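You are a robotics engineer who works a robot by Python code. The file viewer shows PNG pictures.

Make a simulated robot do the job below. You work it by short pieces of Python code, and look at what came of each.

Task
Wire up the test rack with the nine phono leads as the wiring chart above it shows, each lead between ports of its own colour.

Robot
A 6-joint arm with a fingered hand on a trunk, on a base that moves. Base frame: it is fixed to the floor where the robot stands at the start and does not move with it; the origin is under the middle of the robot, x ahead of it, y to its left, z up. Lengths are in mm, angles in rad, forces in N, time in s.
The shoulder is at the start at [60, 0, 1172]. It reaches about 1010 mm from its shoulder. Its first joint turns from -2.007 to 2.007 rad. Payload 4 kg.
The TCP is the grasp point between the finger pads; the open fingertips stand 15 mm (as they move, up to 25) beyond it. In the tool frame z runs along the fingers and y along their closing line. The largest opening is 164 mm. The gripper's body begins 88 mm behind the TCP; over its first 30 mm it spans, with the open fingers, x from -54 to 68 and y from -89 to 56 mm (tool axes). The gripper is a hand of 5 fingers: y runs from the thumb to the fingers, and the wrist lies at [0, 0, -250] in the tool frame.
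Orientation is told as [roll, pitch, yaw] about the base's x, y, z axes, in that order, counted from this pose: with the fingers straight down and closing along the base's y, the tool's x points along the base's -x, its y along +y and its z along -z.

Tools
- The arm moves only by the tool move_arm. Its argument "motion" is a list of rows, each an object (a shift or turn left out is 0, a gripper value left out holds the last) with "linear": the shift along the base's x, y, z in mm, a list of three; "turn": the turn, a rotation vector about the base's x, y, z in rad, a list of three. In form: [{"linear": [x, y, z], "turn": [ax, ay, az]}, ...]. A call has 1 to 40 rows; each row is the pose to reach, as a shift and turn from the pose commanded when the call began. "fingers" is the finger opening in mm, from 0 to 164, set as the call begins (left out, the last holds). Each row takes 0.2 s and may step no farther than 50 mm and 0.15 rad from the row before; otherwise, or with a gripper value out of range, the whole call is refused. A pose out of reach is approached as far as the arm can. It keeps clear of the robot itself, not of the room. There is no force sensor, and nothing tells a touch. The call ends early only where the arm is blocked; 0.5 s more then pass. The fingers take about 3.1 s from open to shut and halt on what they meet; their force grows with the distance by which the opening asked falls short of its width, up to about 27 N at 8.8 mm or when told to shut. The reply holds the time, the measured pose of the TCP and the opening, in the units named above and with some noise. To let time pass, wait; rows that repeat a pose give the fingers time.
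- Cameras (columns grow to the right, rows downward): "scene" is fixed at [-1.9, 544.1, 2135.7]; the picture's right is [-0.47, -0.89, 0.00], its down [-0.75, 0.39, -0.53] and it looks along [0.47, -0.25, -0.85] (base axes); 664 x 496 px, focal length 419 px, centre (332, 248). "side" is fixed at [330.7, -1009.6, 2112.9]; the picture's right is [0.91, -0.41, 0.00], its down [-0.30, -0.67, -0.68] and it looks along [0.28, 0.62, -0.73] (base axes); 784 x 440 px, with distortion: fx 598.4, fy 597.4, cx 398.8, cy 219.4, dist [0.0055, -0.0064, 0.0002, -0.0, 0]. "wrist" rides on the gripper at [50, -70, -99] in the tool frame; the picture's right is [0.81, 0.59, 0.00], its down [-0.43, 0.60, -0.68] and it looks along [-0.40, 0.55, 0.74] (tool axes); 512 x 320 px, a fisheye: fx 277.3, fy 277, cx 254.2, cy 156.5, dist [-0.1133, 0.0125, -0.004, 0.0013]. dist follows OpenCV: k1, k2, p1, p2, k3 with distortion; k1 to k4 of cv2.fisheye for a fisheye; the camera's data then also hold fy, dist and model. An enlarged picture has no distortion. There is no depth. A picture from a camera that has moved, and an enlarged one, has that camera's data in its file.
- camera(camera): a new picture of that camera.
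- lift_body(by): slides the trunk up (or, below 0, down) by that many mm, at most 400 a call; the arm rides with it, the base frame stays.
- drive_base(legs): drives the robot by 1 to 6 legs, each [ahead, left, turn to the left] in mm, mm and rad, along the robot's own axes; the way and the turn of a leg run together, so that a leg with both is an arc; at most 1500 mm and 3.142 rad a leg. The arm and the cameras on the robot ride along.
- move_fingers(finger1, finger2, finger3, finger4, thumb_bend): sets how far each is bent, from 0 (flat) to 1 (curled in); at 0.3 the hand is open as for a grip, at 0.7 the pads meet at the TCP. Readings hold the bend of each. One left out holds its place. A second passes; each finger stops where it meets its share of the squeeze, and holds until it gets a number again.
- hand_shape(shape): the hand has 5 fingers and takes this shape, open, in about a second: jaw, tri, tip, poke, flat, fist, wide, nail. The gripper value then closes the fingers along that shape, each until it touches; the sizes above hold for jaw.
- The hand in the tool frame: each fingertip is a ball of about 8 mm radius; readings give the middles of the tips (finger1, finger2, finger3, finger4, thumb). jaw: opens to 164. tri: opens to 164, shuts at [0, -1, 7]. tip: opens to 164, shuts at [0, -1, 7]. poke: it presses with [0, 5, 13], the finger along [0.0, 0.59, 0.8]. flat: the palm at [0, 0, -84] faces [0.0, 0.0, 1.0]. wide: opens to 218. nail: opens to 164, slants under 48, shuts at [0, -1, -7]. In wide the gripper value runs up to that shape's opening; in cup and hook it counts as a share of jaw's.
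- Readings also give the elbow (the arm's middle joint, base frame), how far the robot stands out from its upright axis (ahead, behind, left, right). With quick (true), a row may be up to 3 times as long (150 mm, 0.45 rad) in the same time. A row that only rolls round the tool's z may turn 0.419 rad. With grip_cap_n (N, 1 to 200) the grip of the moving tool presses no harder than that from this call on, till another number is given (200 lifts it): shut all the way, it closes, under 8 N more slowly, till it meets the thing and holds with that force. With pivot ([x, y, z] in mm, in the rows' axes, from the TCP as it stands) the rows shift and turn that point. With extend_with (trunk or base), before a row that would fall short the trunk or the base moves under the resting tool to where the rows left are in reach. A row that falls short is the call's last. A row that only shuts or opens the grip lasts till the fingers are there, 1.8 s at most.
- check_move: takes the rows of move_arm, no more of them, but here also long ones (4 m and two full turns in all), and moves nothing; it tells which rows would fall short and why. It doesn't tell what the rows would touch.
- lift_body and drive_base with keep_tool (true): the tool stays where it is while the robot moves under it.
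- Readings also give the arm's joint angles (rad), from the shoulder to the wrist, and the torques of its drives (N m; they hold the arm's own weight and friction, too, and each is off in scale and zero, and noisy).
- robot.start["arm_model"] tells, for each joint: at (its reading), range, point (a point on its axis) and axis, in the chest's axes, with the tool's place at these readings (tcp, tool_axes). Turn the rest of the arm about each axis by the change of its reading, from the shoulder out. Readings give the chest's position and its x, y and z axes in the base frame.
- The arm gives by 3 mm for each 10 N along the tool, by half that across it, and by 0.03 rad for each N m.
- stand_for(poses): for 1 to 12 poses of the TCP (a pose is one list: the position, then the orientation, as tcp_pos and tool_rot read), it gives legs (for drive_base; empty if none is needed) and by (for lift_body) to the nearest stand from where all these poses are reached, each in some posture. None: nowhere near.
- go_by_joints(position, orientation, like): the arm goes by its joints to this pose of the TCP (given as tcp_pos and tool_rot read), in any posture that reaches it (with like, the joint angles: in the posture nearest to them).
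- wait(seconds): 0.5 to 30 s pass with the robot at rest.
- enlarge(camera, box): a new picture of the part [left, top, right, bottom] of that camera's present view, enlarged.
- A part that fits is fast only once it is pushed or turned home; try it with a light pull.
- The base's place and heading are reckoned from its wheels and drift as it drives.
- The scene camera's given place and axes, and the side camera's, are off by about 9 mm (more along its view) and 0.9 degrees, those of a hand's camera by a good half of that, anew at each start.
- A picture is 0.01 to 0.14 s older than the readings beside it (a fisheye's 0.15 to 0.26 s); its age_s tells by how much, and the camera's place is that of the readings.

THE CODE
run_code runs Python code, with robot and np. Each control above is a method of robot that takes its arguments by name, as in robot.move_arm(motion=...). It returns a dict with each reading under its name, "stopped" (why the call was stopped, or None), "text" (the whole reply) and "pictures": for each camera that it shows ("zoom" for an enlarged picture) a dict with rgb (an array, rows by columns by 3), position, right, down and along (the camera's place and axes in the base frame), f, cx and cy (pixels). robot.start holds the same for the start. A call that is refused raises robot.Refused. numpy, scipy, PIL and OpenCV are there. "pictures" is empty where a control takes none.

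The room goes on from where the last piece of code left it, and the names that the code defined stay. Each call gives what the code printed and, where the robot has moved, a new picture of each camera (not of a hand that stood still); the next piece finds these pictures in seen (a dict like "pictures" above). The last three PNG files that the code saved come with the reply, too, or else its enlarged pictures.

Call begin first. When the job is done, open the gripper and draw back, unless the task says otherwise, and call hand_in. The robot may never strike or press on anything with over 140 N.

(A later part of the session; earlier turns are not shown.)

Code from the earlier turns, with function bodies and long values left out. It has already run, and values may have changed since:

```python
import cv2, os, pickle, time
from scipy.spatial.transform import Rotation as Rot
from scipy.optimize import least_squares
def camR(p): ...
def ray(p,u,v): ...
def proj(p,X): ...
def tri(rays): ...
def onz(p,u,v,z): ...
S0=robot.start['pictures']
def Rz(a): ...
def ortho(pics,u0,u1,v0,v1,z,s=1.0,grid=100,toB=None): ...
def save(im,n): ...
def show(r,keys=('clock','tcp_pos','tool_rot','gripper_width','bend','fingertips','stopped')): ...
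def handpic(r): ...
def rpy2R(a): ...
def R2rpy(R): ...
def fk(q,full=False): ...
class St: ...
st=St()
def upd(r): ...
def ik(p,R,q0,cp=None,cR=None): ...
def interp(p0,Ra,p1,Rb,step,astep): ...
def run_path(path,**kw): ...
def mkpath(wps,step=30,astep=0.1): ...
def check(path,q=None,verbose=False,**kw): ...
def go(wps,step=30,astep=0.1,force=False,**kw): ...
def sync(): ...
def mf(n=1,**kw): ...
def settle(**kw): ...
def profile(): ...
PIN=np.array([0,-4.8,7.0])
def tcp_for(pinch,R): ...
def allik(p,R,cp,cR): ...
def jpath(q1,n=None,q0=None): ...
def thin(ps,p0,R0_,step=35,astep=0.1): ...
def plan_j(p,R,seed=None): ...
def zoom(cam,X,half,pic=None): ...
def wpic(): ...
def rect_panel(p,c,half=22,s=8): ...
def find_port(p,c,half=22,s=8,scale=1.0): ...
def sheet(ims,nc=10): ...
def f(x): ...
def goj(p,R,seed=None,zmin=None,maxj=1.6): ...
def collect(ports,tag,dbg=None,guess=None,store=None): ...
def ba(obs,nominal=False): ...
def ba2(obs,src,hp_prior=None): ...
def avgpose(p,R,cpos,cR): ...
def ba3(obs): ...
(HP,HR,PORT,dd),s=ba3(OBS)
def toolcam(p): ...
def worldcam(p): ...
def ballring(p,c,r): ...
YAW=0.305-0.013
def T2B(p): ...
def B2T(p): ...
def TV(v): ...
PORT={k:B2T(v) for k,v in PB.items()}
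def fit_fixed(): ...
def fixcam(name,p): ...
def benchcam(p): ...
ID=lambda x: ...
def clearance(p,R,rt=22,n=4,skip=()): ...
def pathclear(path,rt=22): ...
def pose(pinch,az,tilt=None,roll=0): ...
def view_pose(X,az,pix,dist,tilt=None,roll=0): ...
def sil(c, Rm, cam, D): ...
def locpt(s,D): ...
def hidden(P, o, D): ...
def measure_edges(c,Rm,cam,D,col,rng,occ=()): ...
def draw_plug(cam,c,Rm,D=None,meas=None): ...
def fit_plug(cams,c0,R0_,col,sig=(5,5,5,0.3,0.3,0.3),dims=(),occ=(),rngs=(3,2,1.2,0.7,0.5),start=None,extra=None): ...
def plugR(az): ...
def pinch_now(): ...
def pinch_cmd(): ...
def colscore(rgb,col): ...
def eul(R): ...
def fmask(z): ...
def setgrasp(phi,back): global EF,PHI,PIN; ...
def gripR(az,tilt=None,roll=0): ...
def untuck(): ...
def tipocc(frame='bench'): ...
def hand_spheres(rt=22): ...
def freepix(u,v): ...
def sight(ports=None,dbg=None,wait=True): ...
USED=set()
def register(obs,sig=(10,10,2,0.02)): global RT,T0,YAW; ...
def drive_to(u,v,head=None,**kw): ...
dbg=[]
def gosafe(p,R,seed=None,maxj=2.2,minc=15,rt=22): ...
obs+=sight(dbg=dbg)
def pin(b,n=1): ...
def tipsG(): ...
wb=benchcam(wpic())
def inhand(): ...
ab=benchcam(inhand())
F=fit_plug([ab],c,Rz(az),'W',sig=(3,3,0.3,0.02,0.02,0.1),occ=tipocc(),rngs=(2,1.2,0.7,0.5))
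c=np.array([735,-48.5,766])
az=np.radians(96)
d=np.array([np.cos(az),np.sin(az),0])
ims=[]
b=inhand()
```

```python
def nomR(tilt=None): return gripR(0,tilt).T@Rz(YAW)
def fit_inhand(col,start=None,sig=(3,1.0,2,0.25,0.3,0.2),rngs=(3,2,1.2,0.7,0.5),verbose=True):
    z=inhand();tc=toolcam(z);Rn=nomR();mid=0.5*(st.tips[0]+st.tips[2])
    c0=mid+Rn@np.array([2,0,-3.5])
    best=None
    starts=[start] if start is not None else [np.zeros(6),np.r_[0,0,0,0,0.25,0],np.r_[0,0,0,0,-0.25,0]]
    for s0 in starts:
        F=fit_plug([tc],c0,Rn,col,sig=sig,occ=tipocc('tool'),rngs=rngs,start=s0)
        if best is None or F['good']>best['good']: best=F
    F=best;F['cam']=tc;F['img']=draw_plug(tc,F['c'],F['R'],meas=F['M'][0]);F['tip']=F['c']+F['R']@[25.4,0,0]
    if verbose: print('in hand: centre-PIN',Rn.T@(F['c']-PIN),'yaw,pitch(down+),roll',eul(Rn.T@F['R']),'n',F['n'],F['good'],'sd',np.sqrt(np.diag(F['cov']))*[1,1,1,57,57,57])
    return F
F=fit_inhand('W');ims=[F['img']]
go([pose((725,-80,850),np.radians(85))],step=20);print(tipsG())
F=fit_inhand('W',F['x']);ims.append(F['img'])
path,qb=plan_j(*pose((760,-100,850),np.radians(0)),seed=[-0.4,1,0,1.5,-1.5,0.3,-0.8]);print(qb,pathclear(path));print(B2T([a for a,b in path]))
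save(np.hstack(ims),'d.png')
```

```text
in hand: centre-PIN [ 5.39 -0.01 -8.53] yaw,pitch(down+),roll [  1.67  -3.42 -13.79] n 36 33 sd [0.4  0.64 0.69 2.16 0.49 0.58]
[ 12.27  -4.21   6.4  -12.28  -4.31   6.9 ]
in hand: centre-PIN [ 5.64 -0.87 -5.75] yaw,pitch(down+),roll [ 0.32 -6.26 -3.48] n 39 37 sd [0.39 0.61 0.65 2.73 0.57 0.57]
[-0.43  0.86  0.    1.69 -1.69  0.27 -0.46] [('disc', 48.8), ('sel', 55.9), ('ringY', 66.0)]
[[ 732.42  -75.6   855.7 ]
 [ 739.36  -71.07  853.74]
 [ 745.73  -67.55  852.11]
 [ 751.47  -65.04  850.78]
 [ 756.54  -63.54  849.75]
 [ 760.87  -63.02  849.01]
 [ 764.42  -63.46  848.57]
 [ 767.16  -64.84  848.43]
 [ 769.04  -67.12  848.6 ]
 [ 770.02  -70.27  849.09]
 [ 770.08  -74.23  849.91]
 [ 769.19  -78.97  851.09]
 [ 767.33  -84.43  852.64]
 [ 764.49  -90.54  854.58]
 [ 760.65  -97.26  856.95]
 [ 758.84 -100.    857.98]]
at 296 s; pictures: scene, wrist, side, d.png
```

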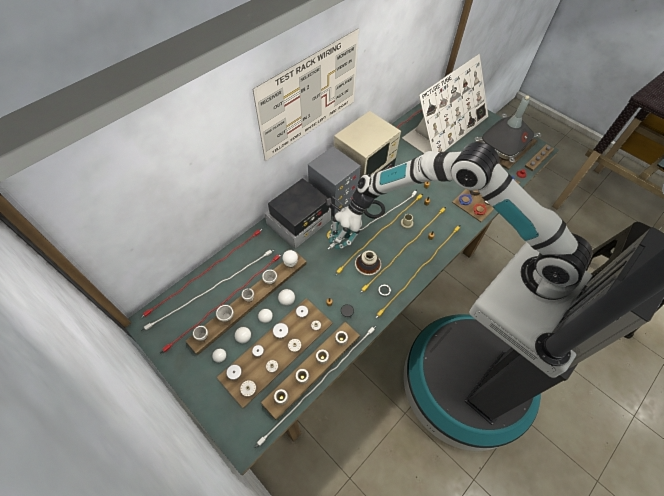

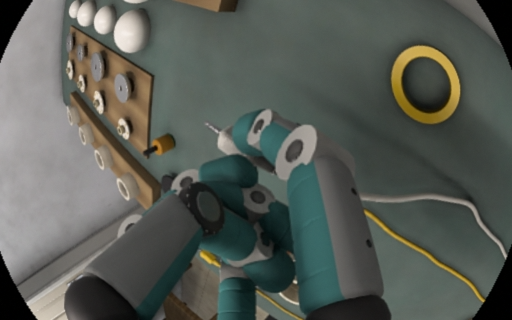

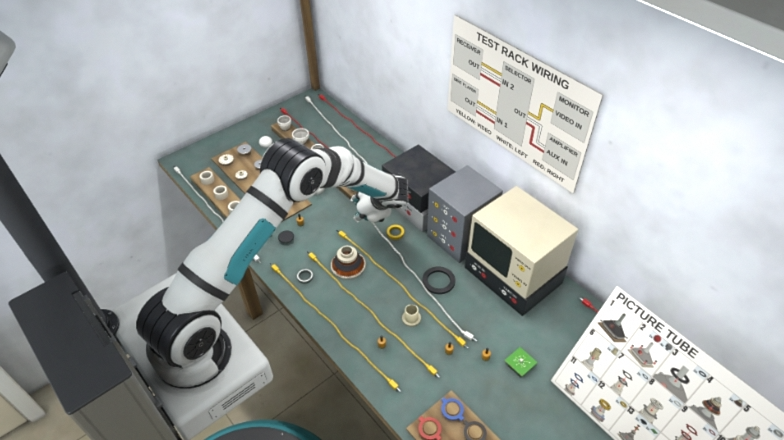

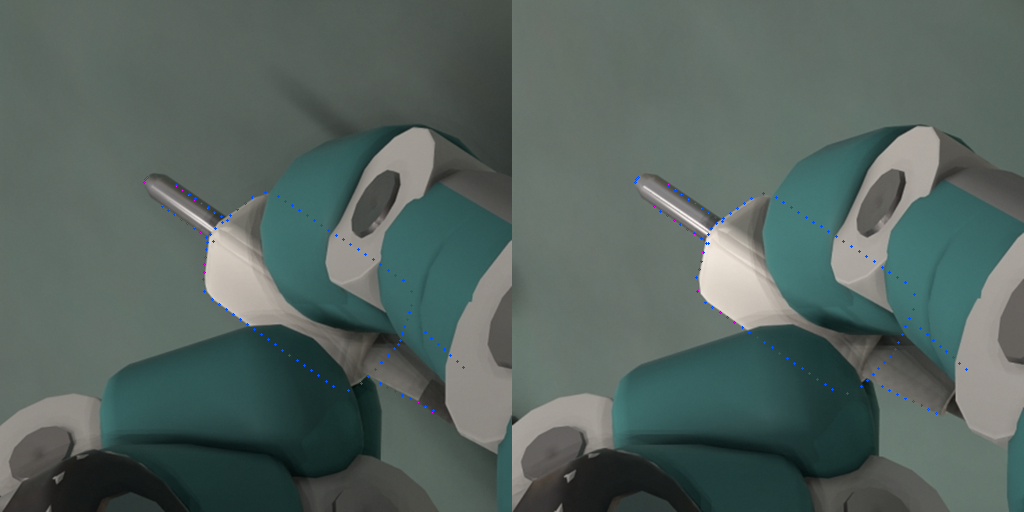

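```python
run_path(path);print(st.q,tipsG())
F=fit_inhand('W',F['x'])
def plug_pose(F,tipB,Rp=None):
    # tool pose that puts the pin's tip at tipB (bench), axis along +u, with least turn from the nominal attitude
    R=gripR(0) if Rp is None else Rp
    ax=R@F['R'][:,0];tg=TV([1,0,0]);v=np.cross(ax,tg);ang=np.arctan2(np.linalg.norm(v),ax@tg)
    R=Rot.from_rotvec(v/(np.linalg.norm(v)+1e-12)*ang).as_matrix()@R
    return T2B(tipB)-R@F['tip'],R
p,R=plug_pose(F,PORT['discL']+[-20,0,0]);print(clearance(p,R,13),check(mkpath([(p,R)])))
go([(p+TV([-15,0,15]),R),(p,R)],step=15)
upd(robot.wait(seconds=0.5))
F=fit_inhand('W',F['x'])
def fzoom(cam,X,half=None):
    half=half or (41 if cam=='scene' else 36)
    return fixcam(cam,zoom(cam,X,half,fixcam(cam,S0[cam])))
def crop(p,X,n=128,k=4):
    c=proj(p,X)[0];M=np.array([[k,0,n*k/2-k*c[0]],[0,k,n*k/2-k*c[1]]],float)
    q=dict(p);q['rgb']=cv2.warpAffine(np.ascontiguousarray(p['rgb']),M,(n*k,n*k),flags=cv2.INTER_CUBIC)
    q['f']=p['f']*k;q['cx']=k*p['cx']+M[0,2];q['cy']=k*p['cy']+M[1,2];q.pop('_f',None);q.pop('fy',None);return q
tipB=B2T(st.p+st.R@F['tip']);print(tipB,PORT['discL'])
a=crop(fzoom('scene',tipB),tipB);b=crop(fzoom('side',tipB),tipB);print(a['f'],b['f'])
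def mark(p,pts):
    im=p['rgb'].copy()
    for X in pts:
        u=proj(p,X)[0];cv2.drawMarker(im,(int(round(u[0])),int(round(u[1]))),(0,255,0),cv2.MARKER_CROSS,9,1)
    return im
save(np.hstack([F['img'],mark(a,[tipB,PORT['discL']]),mark(b,[tipB,PORT['discL']])]),'d.png')
```

```text
[-0.43  0.86  0.    1.7  -1.7   0.27 -0.45] [ 12.27  -4.21   6.4  -12.28  -4.31   6.9 ]
in hand: centre-PIN [ 5.78 -0.91 -5.47] yaw,pitch(down+),roll [ 2.22 -5.93 -5.27] n 37 34 sd [0.39 0.61 0.64 2.63 0.6  0.61]
[('ringY', 25.0), ('disc', 32.5), ('table', 32.7), ('sel', 71.7)] (array([-0.4 ,  1.06,  0.  ,  1.39, -0.95,  0.29, -1.19]), np.float64(2.1416824063762015e-15), np.float64(0.964691800258282), np.float64(0.257015810789166))
in hand: centre-PIN [ 6.51 -0.1  -6.26] yaw,pitch(down+),roll [ 5.88 -1.09 -7.91] n 32 31 sd [0.39 0.61 0.64 1.86 1.68 1.64]
[836.46 -95.65 792.56] [854.9  -97.63 795.19]
10127.2 14729.2
at 302 s; pictures: scene, wrist, side, d.png
```

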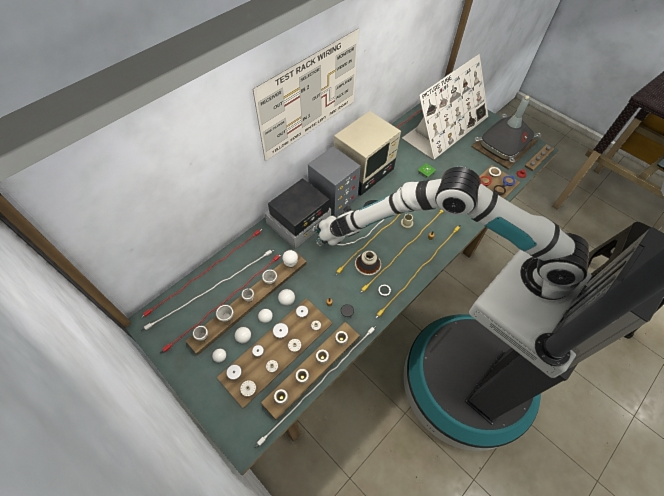

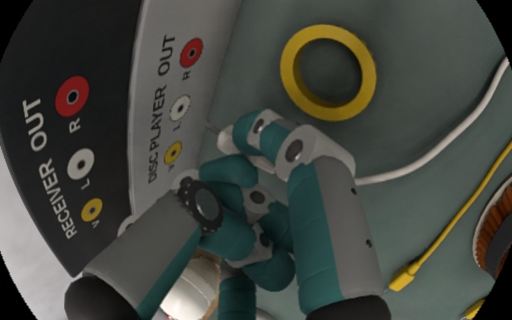

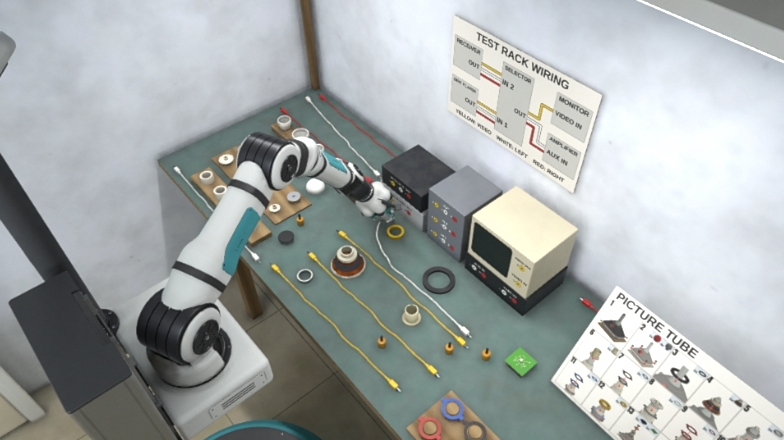

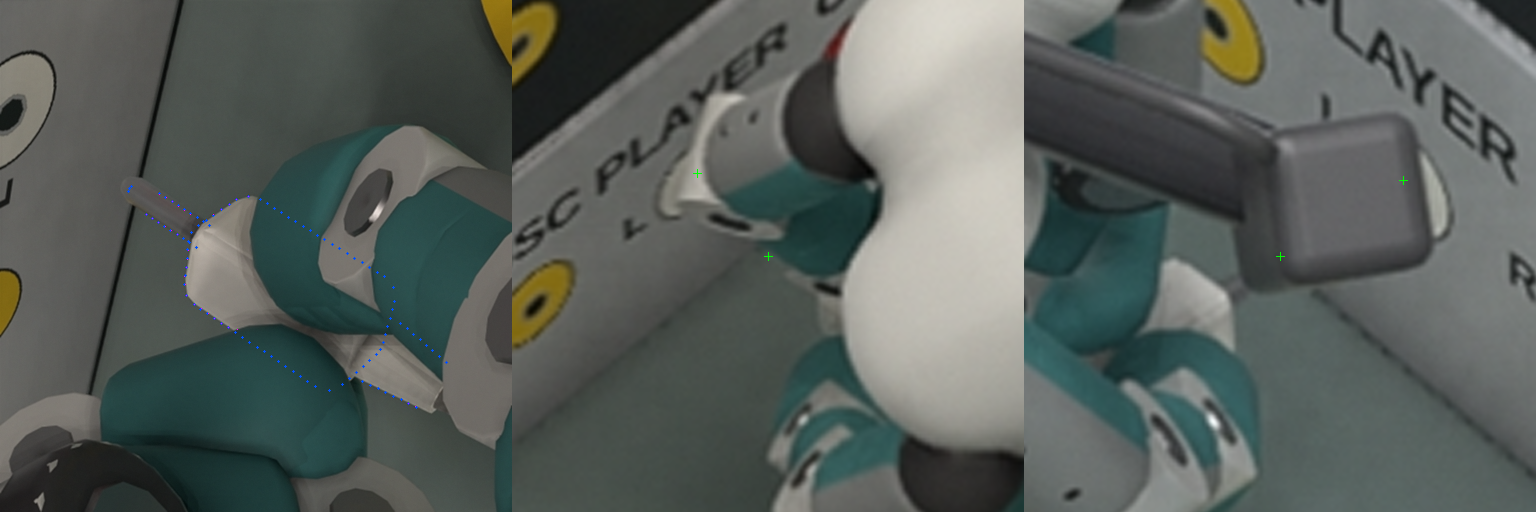

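```python
def locate(near,nmax=4,dbg=None,wait=True,verbose=False):
    # tool pose in the bench frame from the ports seen by the hand camera
    if wait: upd(robot.wait(seconds=0.5))
    w=wpic();wb=benchcam(w);obs=[]
    for k in sorted(PORT,key=lambda k:np.linalg.norm(PORT[k]-near)):
        if k in USED or len(obs)>=nmax: continue
        X=PORT[k];uv=proj(wb,X)[0];d=X-wb['position'];dist=np.linalg.norm(d)
        if not freepix(*uv) or d@wb['along']/dist<0.55 or dist>260 or d[0]/dist<0.17: continue
        z=zoom('wrist',X,int(np.clip(277*20/dist,32,70)),wb);zw=worldcam(z)
        cc_,sc,im=find_port(zw,X,half=16)
        if cc_ is not None and sc>0.85:
            dd=camR(zw).T@(T2B(cc_)-zw['position']);obs.append((k,dd/np.linalg.norm(dd)))
        if dbg is not None:
            im=cv2.resize(im,(100,100));cv2.putText(im,f'{k} {sc:.2f}',(2,12),0,0.4,(0,255,255),1);dbg.append(im)
    c0=np.array(wb['position']);Rc0=camR(wb)
    def f(x):
        c=c0+x[:3];Rc=Rot.from_rotvec(x[3:]/1000).as_matrix()@Rc0;res=[]
        for k,dc in obs:
            d=Rc@dc;v=PORT[k]-c;res.append((v-d*(v@d))/0.08)
        res.append(x/np.array([1,1,1,2,2,2.]));return np.concatenate(res)
    s=least_squares(f,np.zeros(6),loss='soft_l1');x=s.x
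    Rt=Rot.from_rotvec(x[3:]/1000).as_matrix()@Rc0@HR.T;pt=c0+x[:3]-Rt@HP
    if verbose: print('locate',[k for k,_ in obs],x,'res',round(float(np.abs(s.fun[:-6]).max()*0.08),2) if obs else None)
    return pt,Rt,len(obs)
def nudge(d,**kw): return go([(st.cmdp+TV(d),None)],force=True,**kw)
Fg=fit_plug([F['cam']],F['c'],F['R'],'W',occ=tipocc('tool'),rngs=(0.5,))  # placeholder to keep names
Rn=nomR();cin=PIN+Rn@np.array([5.7,-0.9,-5.6]);Rin=Rn@Rot.from_euler('ZYX',[1.3,-6.1,-4.5],degrees=True).as_matrix()
G=dict(c=cin,R=Rin,tip=cin+Rin@[25.4,0,0])
def servo(G,target,tol=0.35,it=4,verbose=True):
    for i in range(it):
        pt,Rt,n=locate(target,verbose=verbose);tip=pt+Rt@G['tip'];e=target-tip
        if verbose: print(' tip err',e,'axis',Rt@G['R'][:,0])
        if np.abs(e).max()<tol or i==it-1: break
        nudge(e,step=8)
    return pt,Rt
def wview(pt,Rt,G,port,box=(150,70,270,190)):
    z=robot.enlarge(camera='wrist',box=list(box))['pictures']['zoom'];tc=toolcam(z)
    im=draw_plug(tc,G['c'],G['R']);u=proj(tc,Rt.T@(port-pt))[0];cv2.drawMarker(im,(int(round(u[0])),int(round(u[1]))),(0,255,0),cv2.MARKER_CROSS,9,1)
    return im,tc
pt,Rt=servo(G,PORT['discL']+[-4,0,0])
im,tc=wview(pt,Rt,G,PORT['discL']);save(im,'d.png')
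```

```text
locate ['discL', 'discR', 'recL', 'recV'] [ 0.26 -0.4   0.21  0.07 -0.35 -0.38] res 0.01
 tip err [14.85  1.42 -0.73] axis [ 1.   -0.01  0.01]
locate ['discL', 'discR', 'recL', 'recR'] [ 0.37 -0.39  0.83  0.16 -0.62 -0.24] res 0.01
 tip err [-0.34 -0.    0.1 ] axis [ 1.   -0.01  0.01]
at 303 s; pictures: scene, wrist, side, d.png
```

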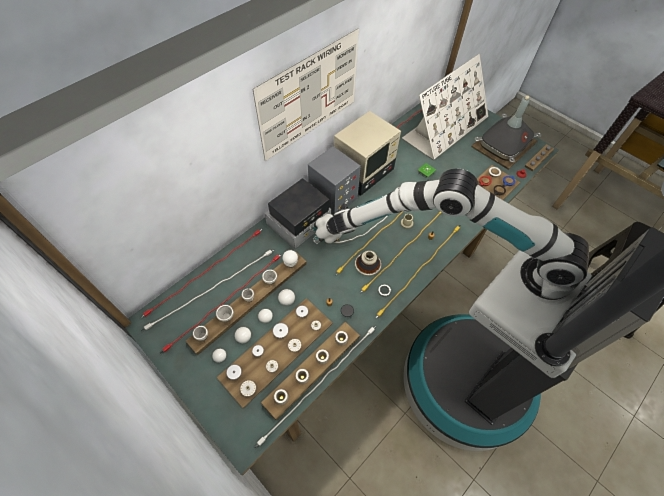

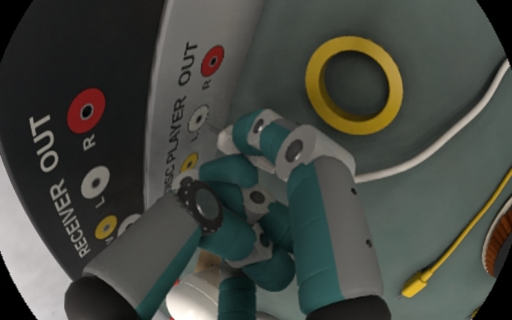

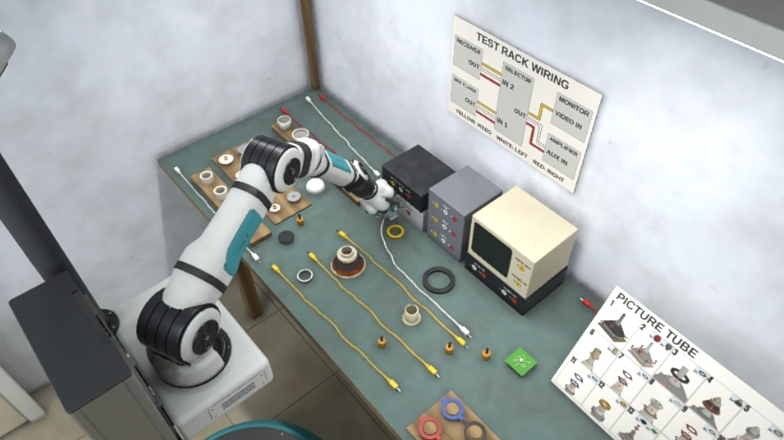

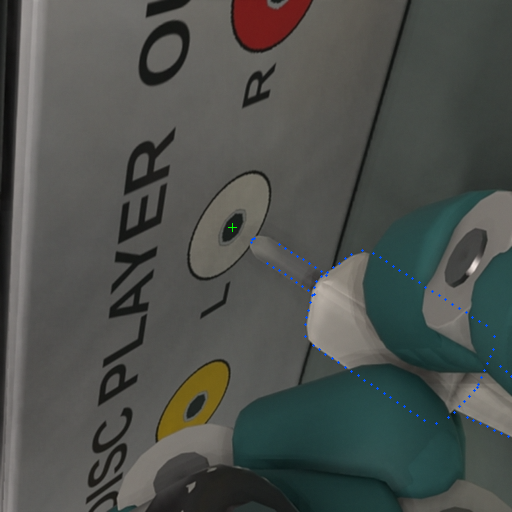

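```python
def small(im,n=384): return cv2.resize(im,(n,n),interpolation=cv2.INTER_AREA)
def bright(im,g=0.7): return (255*(im/255.)**g).astype(np.uint8)
ims=[]
for du in (2.7,1.5,1.5,2):
    nudge([du,0,0]);pt,Rt,n=locate(PORT['discL']);tip=pt+Rt@G['tip']
    print(tip-PORT['discL'],tipsG());im,tc=wview(pt,Rt,G,PORT['discL'],(180,90,260,170));ims.append(small(bright(im)))
save(np.hstack(ims),'d.png')
```

```text
[-1.73  0.07  0.17] [ 12.27  -4.21   6.4  -12.28  -4.31   6.9 ]
[-0.05  0.24 -0.22] [ 12.13  -3.38   8.2  -11.95  -1.82   6.9 ]
[ 0.9  -0.36 -0.51] [ 11.46  -4.99   7.9  -11.89  -2.24   8.1 ]
[ 3.18  0.07 -0.42] [ 13.2   -2.42   5.8  -11.97  -4.9    7.1 ]
at 308 s; pictures: scene, wrist, side, d.png
```

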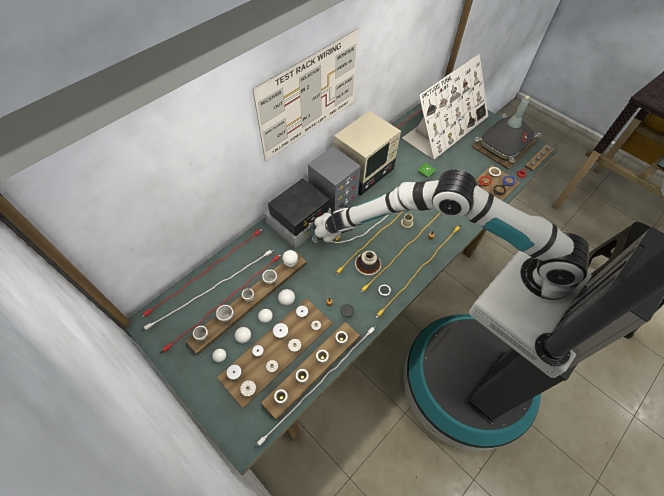

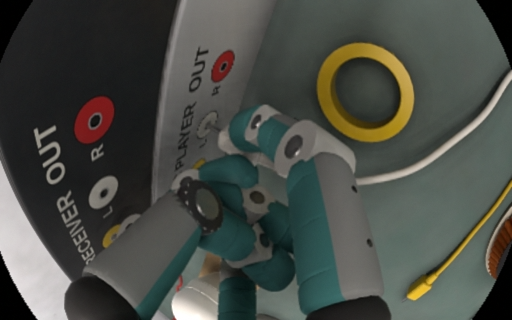

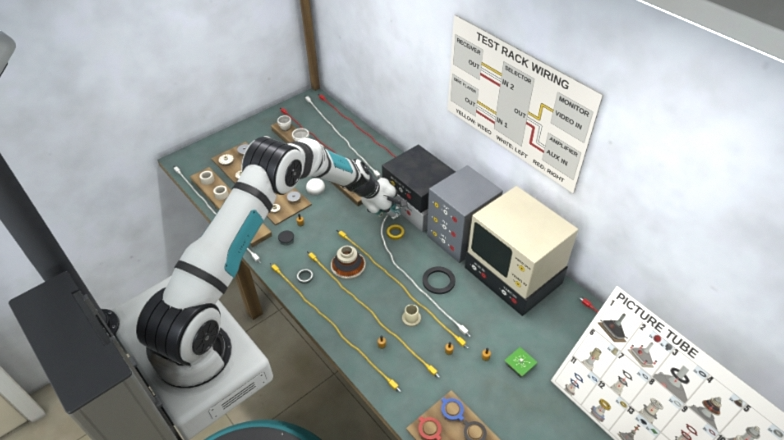

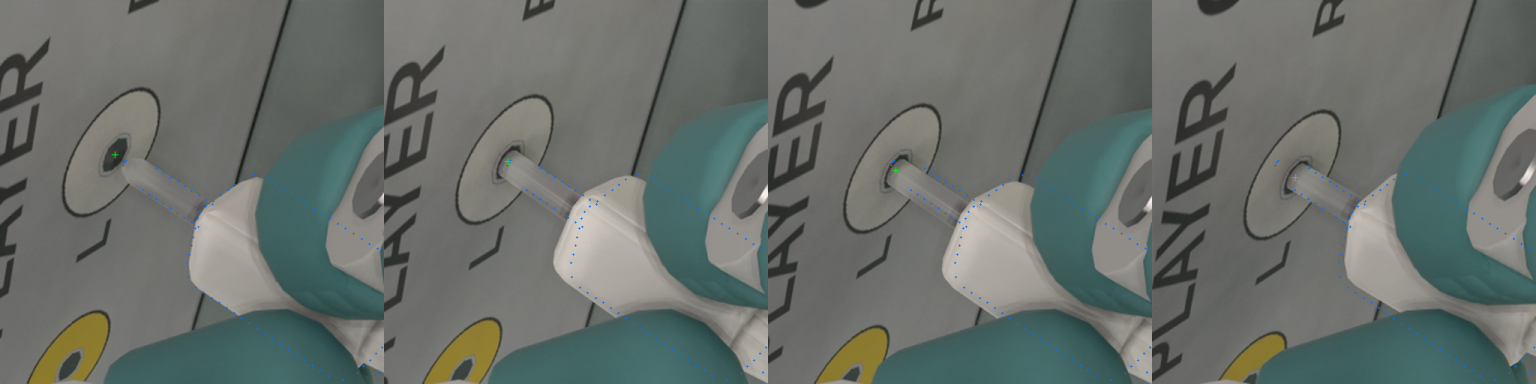

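```python
ims=[]
for du in (2,2,2,2):
    nudge([du,0,0]);pt,Rt,n=locate(PORT['discL']);tip=pt+Rt@G['tip']
    print(tip-PORT['discL'],n,tipsG(),np.array(st.r['joint torques']));im,tc=wview(pt,Rt,G,PORT['discL'],(180,90,270,180));ims.append(small(bright(im)))
save(np.hstack(ims),'d.png')
```

```text
[ 4.85 -0.16 -0.09] 3 [ 12.7   -6.51   7.2  -11.61  -2.2    6.4 ] [  0.33 -28.     0.64  -9.17  -0.31  -0.31   0.04]
[ 7.55  0.06 -0.16] 3 [10.04 -3.71  5.6  -9.88 -2.71  5.5 ] [ -0.42 -27.54   0.68  -7.98  -0.2   -0.27   0.03]
[ 9.45  0.15 -0.73] 3 [ 12.25  -7.29   7.4  -11.92  -4.32   7.3 ] [ -0.15 -27.39   0.41  -8.92  -0.16  -0.33   0.03]
[10.59 -0.14 -0.31] 3 [ 11.32  -2.79   6.9  -11.92  -4.32   7.3 ] [  0.46 -28.75   0.66  -9.7   -0.38  -0.61   0.07]
at 314 s; pictures: scene, wrist, side, d.png
```

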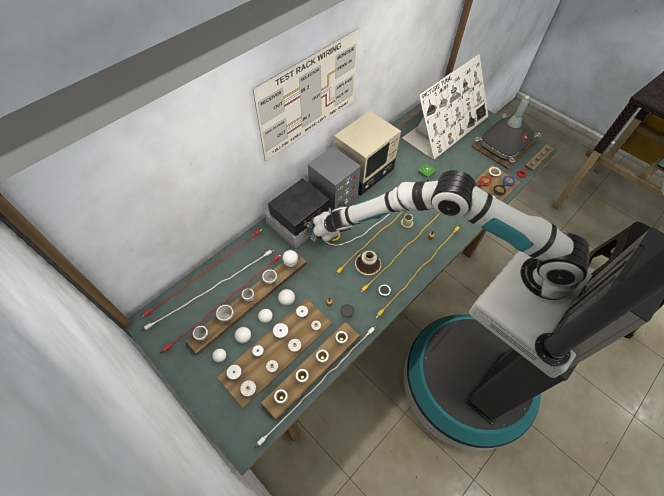

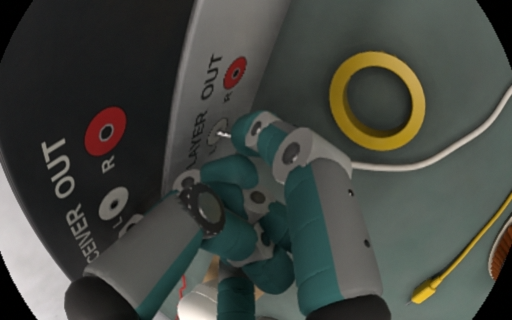

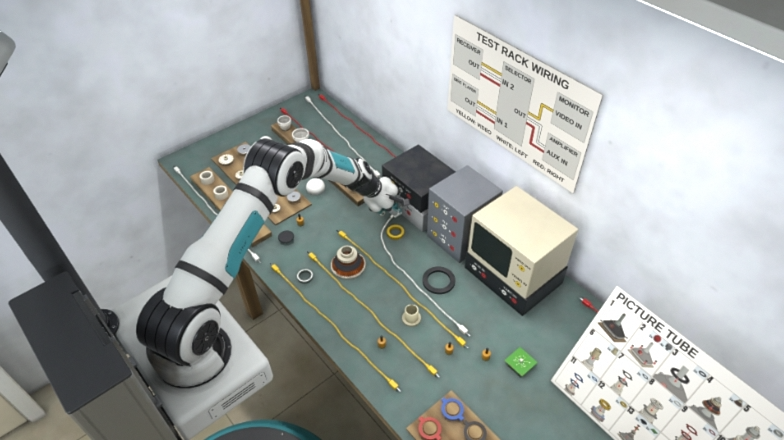

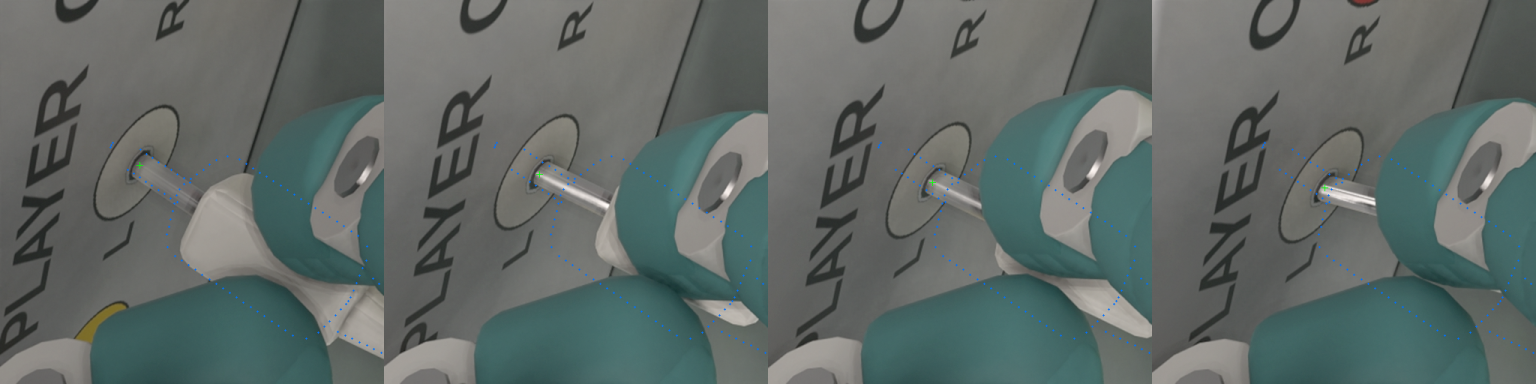

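```python
X=PORT['discL']+[-12,0,0]
a=crop(fzoom('scene',X),X,170,3);b=crop(fzoom('side',X),X,170,3)
ims=[]
for i in range(4):
    upd(robot.wait(seconds=0.5));print(tipsG(),st.r['bend']);im,tc=wview(pt,Rt,G,PORT['discL'],(200,100,300,200));ims.append(small(bright(im),255))
save(np.vstack([np.hstack([a['rgb'],b['rgb']]),np.hstack(ims)]),'d.png')
```

```text
[ 11.32  -2.79   6.9  -11.92  -4.32   7.3 ] [0.68, 0.9, 0.68, 0.81, 1.0]
[ 11.32  -2.79   6.9  -11.92  -4.32   7.3 ] [0.68, 0.9, 0.68, 0.81, 1.0]
[ 11.32  -2.79   6.9  -11.92  -4.32   7.3 ] [0.68, 0.9, 0.68, 0.81, 1.0]
[ 11.32  -2.79   6.9  -11.92  -4.32   7.3 ] [0.68, 0.9, 0.68, 0.81, 1.0]
at 316 s; pictures: scene, wrist, side, d.png
```

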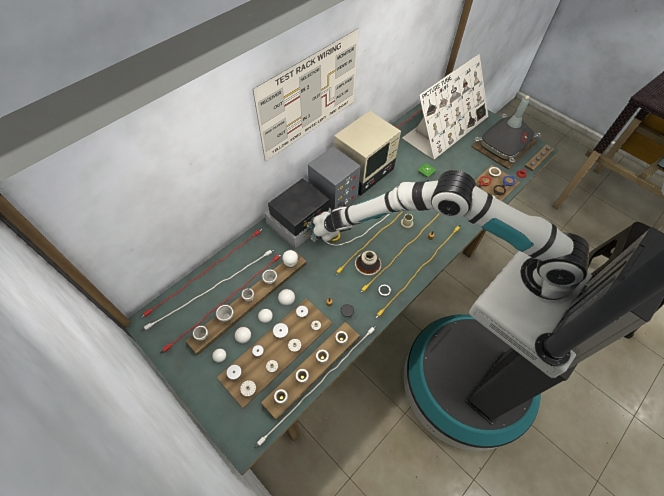

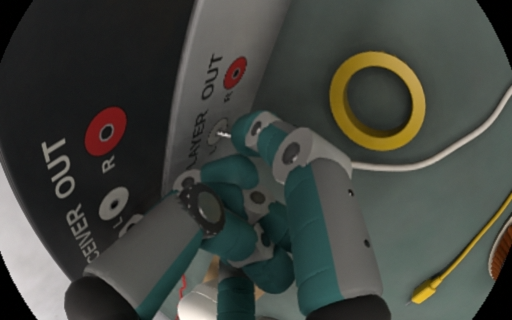

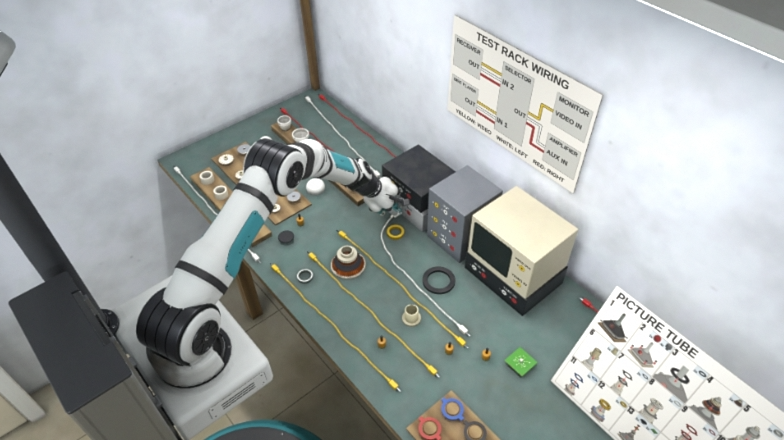

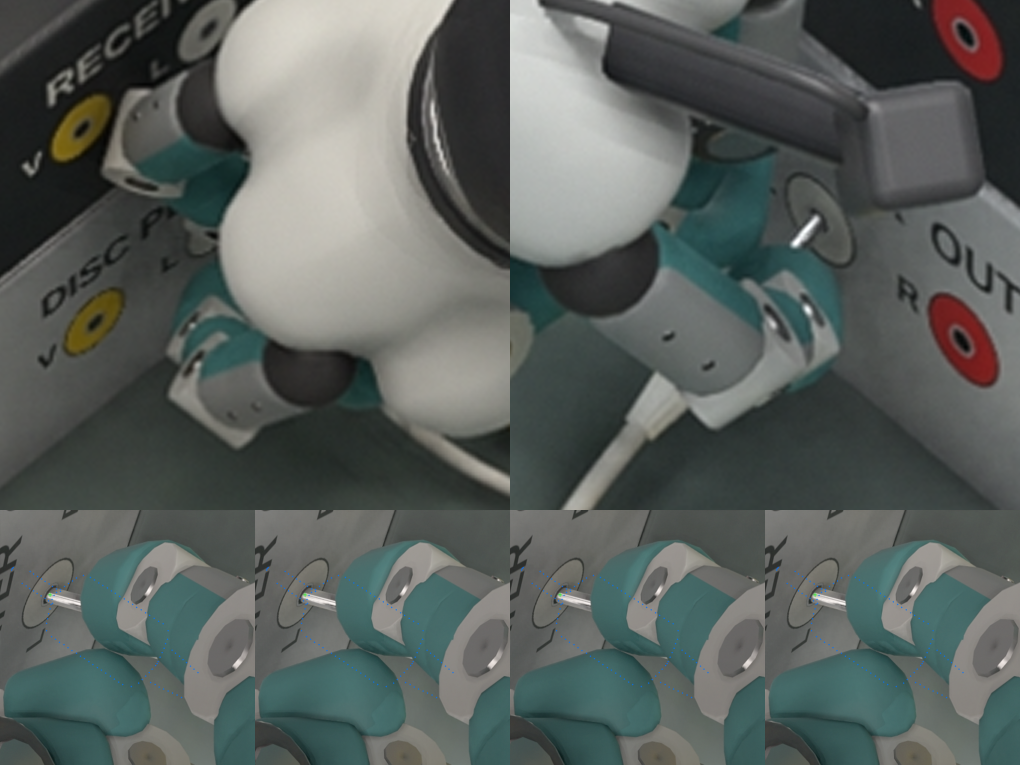

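```python
ims=[]
for du in (-1.5,-1.5,-2,-3):
    nudge([du,0,0]);pt,Rt,n=locate(PORT['discL']);tip=pt+Rt@G['tip']
    print(tip-PORT['discL'],n,tipsG());im,tc=wview(pt,Rt,G,PORT['discL'],(180,90,270,180));ims.append(small(bright(im)))
save(np.hstack(ims),'d.png')
```

```text
[10.65 -0.09 -0.27] 3 [ 11.32  -2.79   6.9  -11.92  -4.32   7.3 ]
[8.8  0.2  0.25] 3 [ 11.32  -2.79   6.9  -11.92  -4.32   7.3 ]
[ 6.94 -0.19  0.06] 3 [ 11.32  -2.79   6.9  -11.92  -4.32   7.3 ]
[3.15 0.76 0.5 ] 3 [ 11.32  -2.79   6.9  -11.92  -4.32   7.3 ]
at 320 s; pictures: scene, wrist, side, d.png
```

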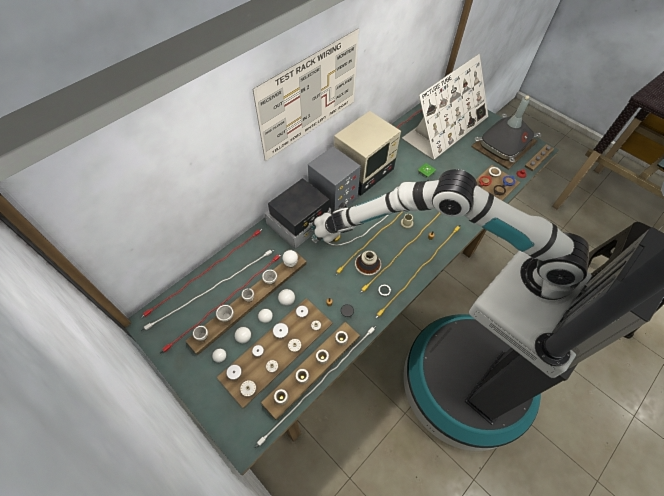

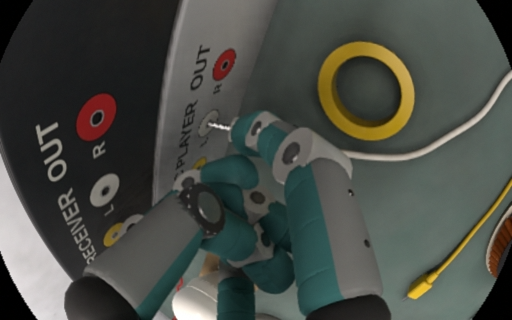

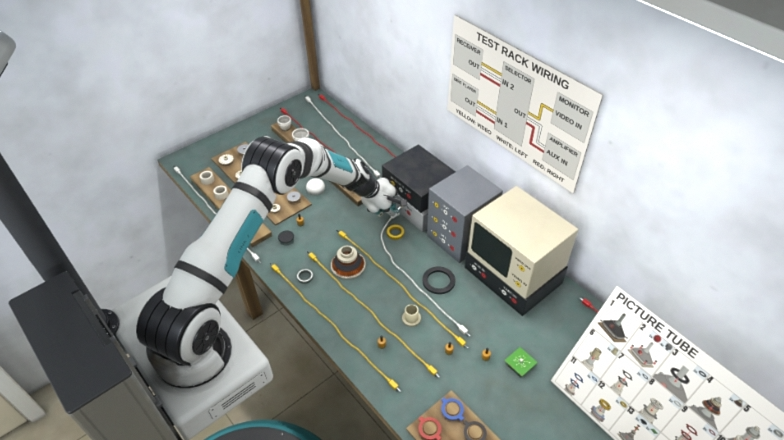

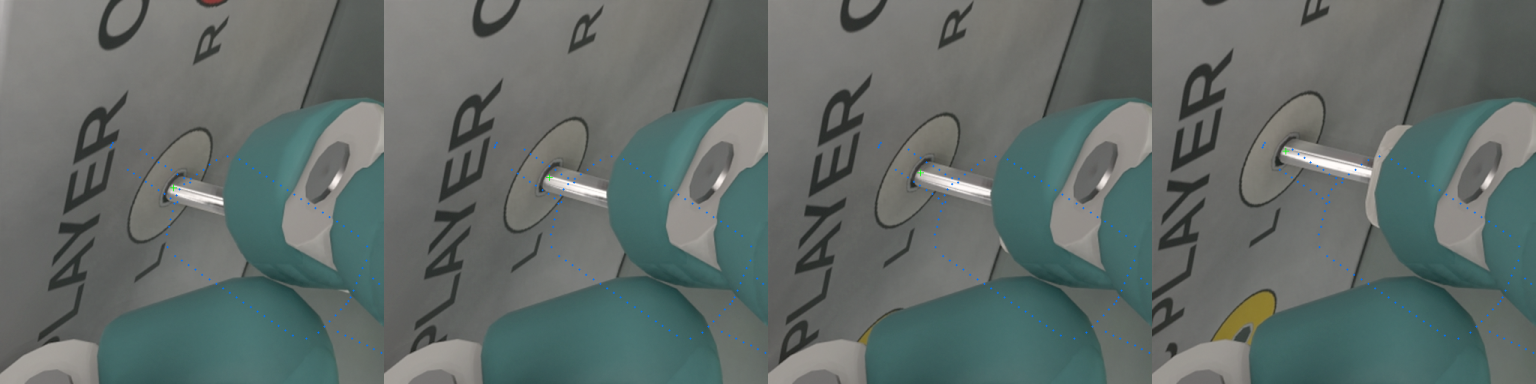

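```python
pin(0.65)
nudge([-10,0,15],step=8);nudge([-20,-25,10],step=15)
pt,Rt,n=locate(PORT['discL'])
def benchcam2(z,pt,Rt):
    q=dict(z);q['position']=pt+Rt@HP;q['right'],q['down'],q['along']=(Rt@HR).T;return q
X=PORT['discL']+[-14,0,-5]
wb=benchcam2(wpic(),pt,Rt);zc_=benchcam2(zoom('wrist',X,45,wb),pt,Rt)
a=crop(fzoom('scene',X),X,128,4);b=crop(fzoom('side',X),X,128,4)
save(np.hstack([bright(zc_['rgb']),a['rgb'],b['rgb']]),'d.png')
```

```text
at 324 s; pictures: scene, wrist, side, d.png
```

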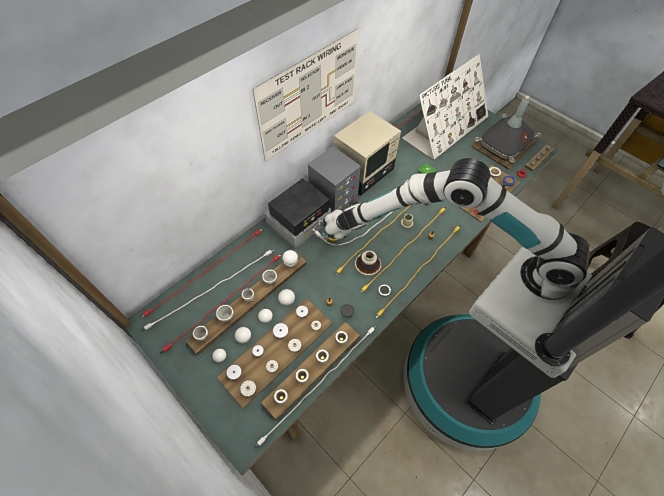

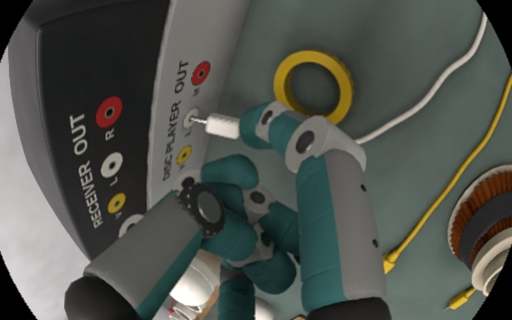

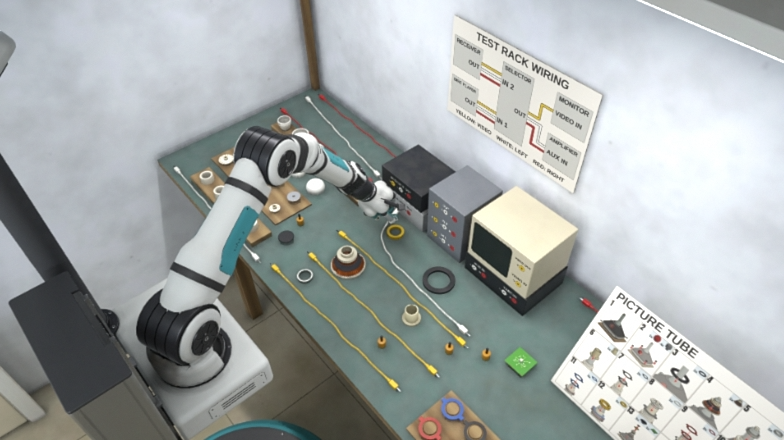

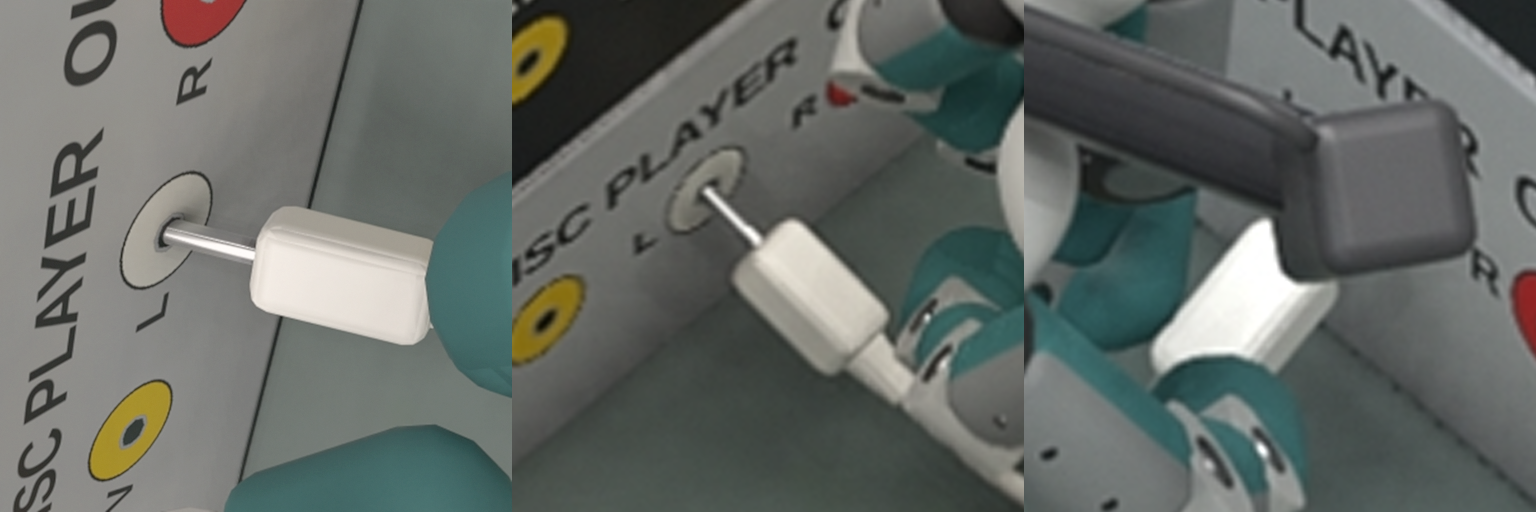

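```python
R0p=Rot.from_euler('ZYX',[5,-22,0],degrees=True).as_matrix()
F2=fit_plug([zc_,a],PORT['discL']-R0p@[24,0,0],R0p,'W',sig=(5,5,5,0.3,0.3,0.3),rngs=(4,3,2,1.2,0.7,0.5),occ=[(pt+Rt@q,r_) for q,r_ in tipocc('tool')])
print(F2['c'],eul(F2['R']),F2['n'],F2['good'],'tip',F2['c']+F2['R']@[25.4,0,0]-PORT['discL'])
save(np.hstack([bright(draw_plug(zc_,F2['c'],F2['R'],meas=F2['M'][0])),draw_plug(a,F2['c'],F2['R'],meas=F2['M'][1]),draw_plug(b,F2['c'],F2['R'])]),'d.png')
```

```text
[833.51 -99.53 784.88] [  5.04 -25.59   7.59] 95 65 tip [1.43 0.11 0.67]
at 324 s; pictures: d.png
```

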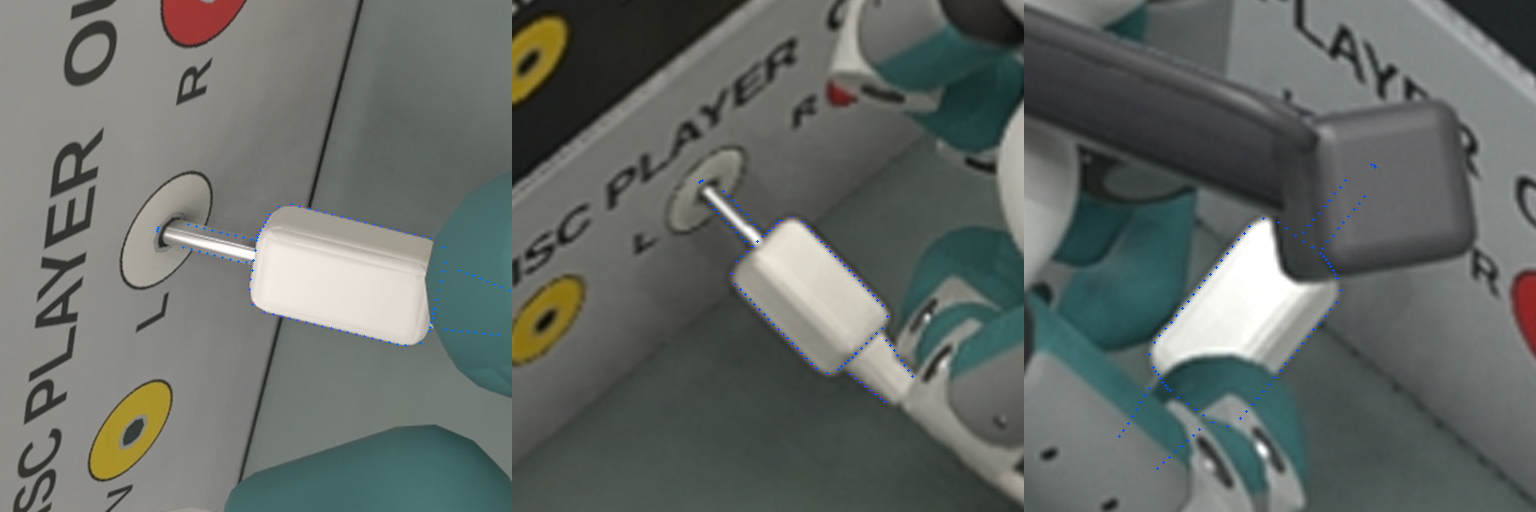

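```python
pin(0.62)
cP=F2['c']+F2['R']@[-2,0,0]
Rg=Rot.from_rotvec(TV(F2['R'][:,0])*np.radians(4)).as_matrix()@gripR(np.radians(5),np.radians(60))
pg=tcp_for(T2B(cP),Rg);print(clearance(pg,Rg))
up=TV(F2['R']@[0,0,1])
path=mkpath([(st.cmdp+[0,0,15],None),(pg+up*35+TV([-10,0,0]),Rg),(pg+up*15,Rg)],step=15);print(pathclear(path),check(path))
run_path(path)
pt,Rt,n=locate(PORT['discL'],verbose=True);e=cP+F2['R']@[0,0,15]-(pt+Rt@PIN);print(e)
go([(pg+TV(e),Rg)],step=5)
pt,Rt,n=locate(PORT['discL'],verbose=True);print(cP-(pt+Rt@PIN))
G2=dict(c=Rt.T@(F2['c']-pt),R=Rt.T@F2['R']);G2['tip']=G2['c']+G2['R']@[25.4,0,0]
ims=[bright(wview(pt,Rt,G2,PORT['discL'],(180,90,290,200))[0])]
for b_ in (0.66,0.68,0.69,0.70):
    pin(b_);print(b_,tipsG(),st.r['bend'])
    if b_>0.685: ims.append(bright(wview(pt,Rt,G2,PORT['discL'],(180,90,290,200))[0]))
save(np.hstack(ims),'d.png')
```

```text
[('ringY', 4.3), ('table', 8.0), ('disc', 13.7), ('yokeT', 37.3)]
[('ringY', 16.4), ('disc', 20.0), ('table', 21.4)] (array([-0.37,  1.14,  0.  ,  1.58, -2.81,  0.65,  0.55]), np.float64(2.73921892061402e-15), np.float64(0.05212646801450349), np.float64(0.5761093107852042))
locate ['discR', 'recL', 'recV', 'recR'] [ 0.89 -0.81 -0.51 -0.55 -0.18 -0.12] res 0.02
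[-0.18  1.37  0.29]
locate ['discR', 'recL', 'recV', 'recR'] [ 0.37 -0.17 -0.97  0.15  0.57 -0.24] res 0.02
[ 0.71 -0.34 -0.1 ]
0.66 [ 15.02  -5.35   6.8  -16.11  -4.99   6.7 ] [0.66, 0.9, 0.66, 0.81, 1.0]
0.68 [ 11.96  -3.62   6.7  -11.83  -3.52   6.9 ] [0.68, 0.9, 0.68, 0.81, 1.0]
0.69 [ 12.41  -4.19   7.9  -13.36  -5.12   7.8 ] [0.67, 0.9, 0.66, 0.81, 1.0]
0.7 [15.24 -4.89  9.8  -8.48 -3.85  8.5 ] [0.65, 0.9, 0.69, 0.81, 1.0]
at 334 s; pictures: scene, wrist, side, d.png
```

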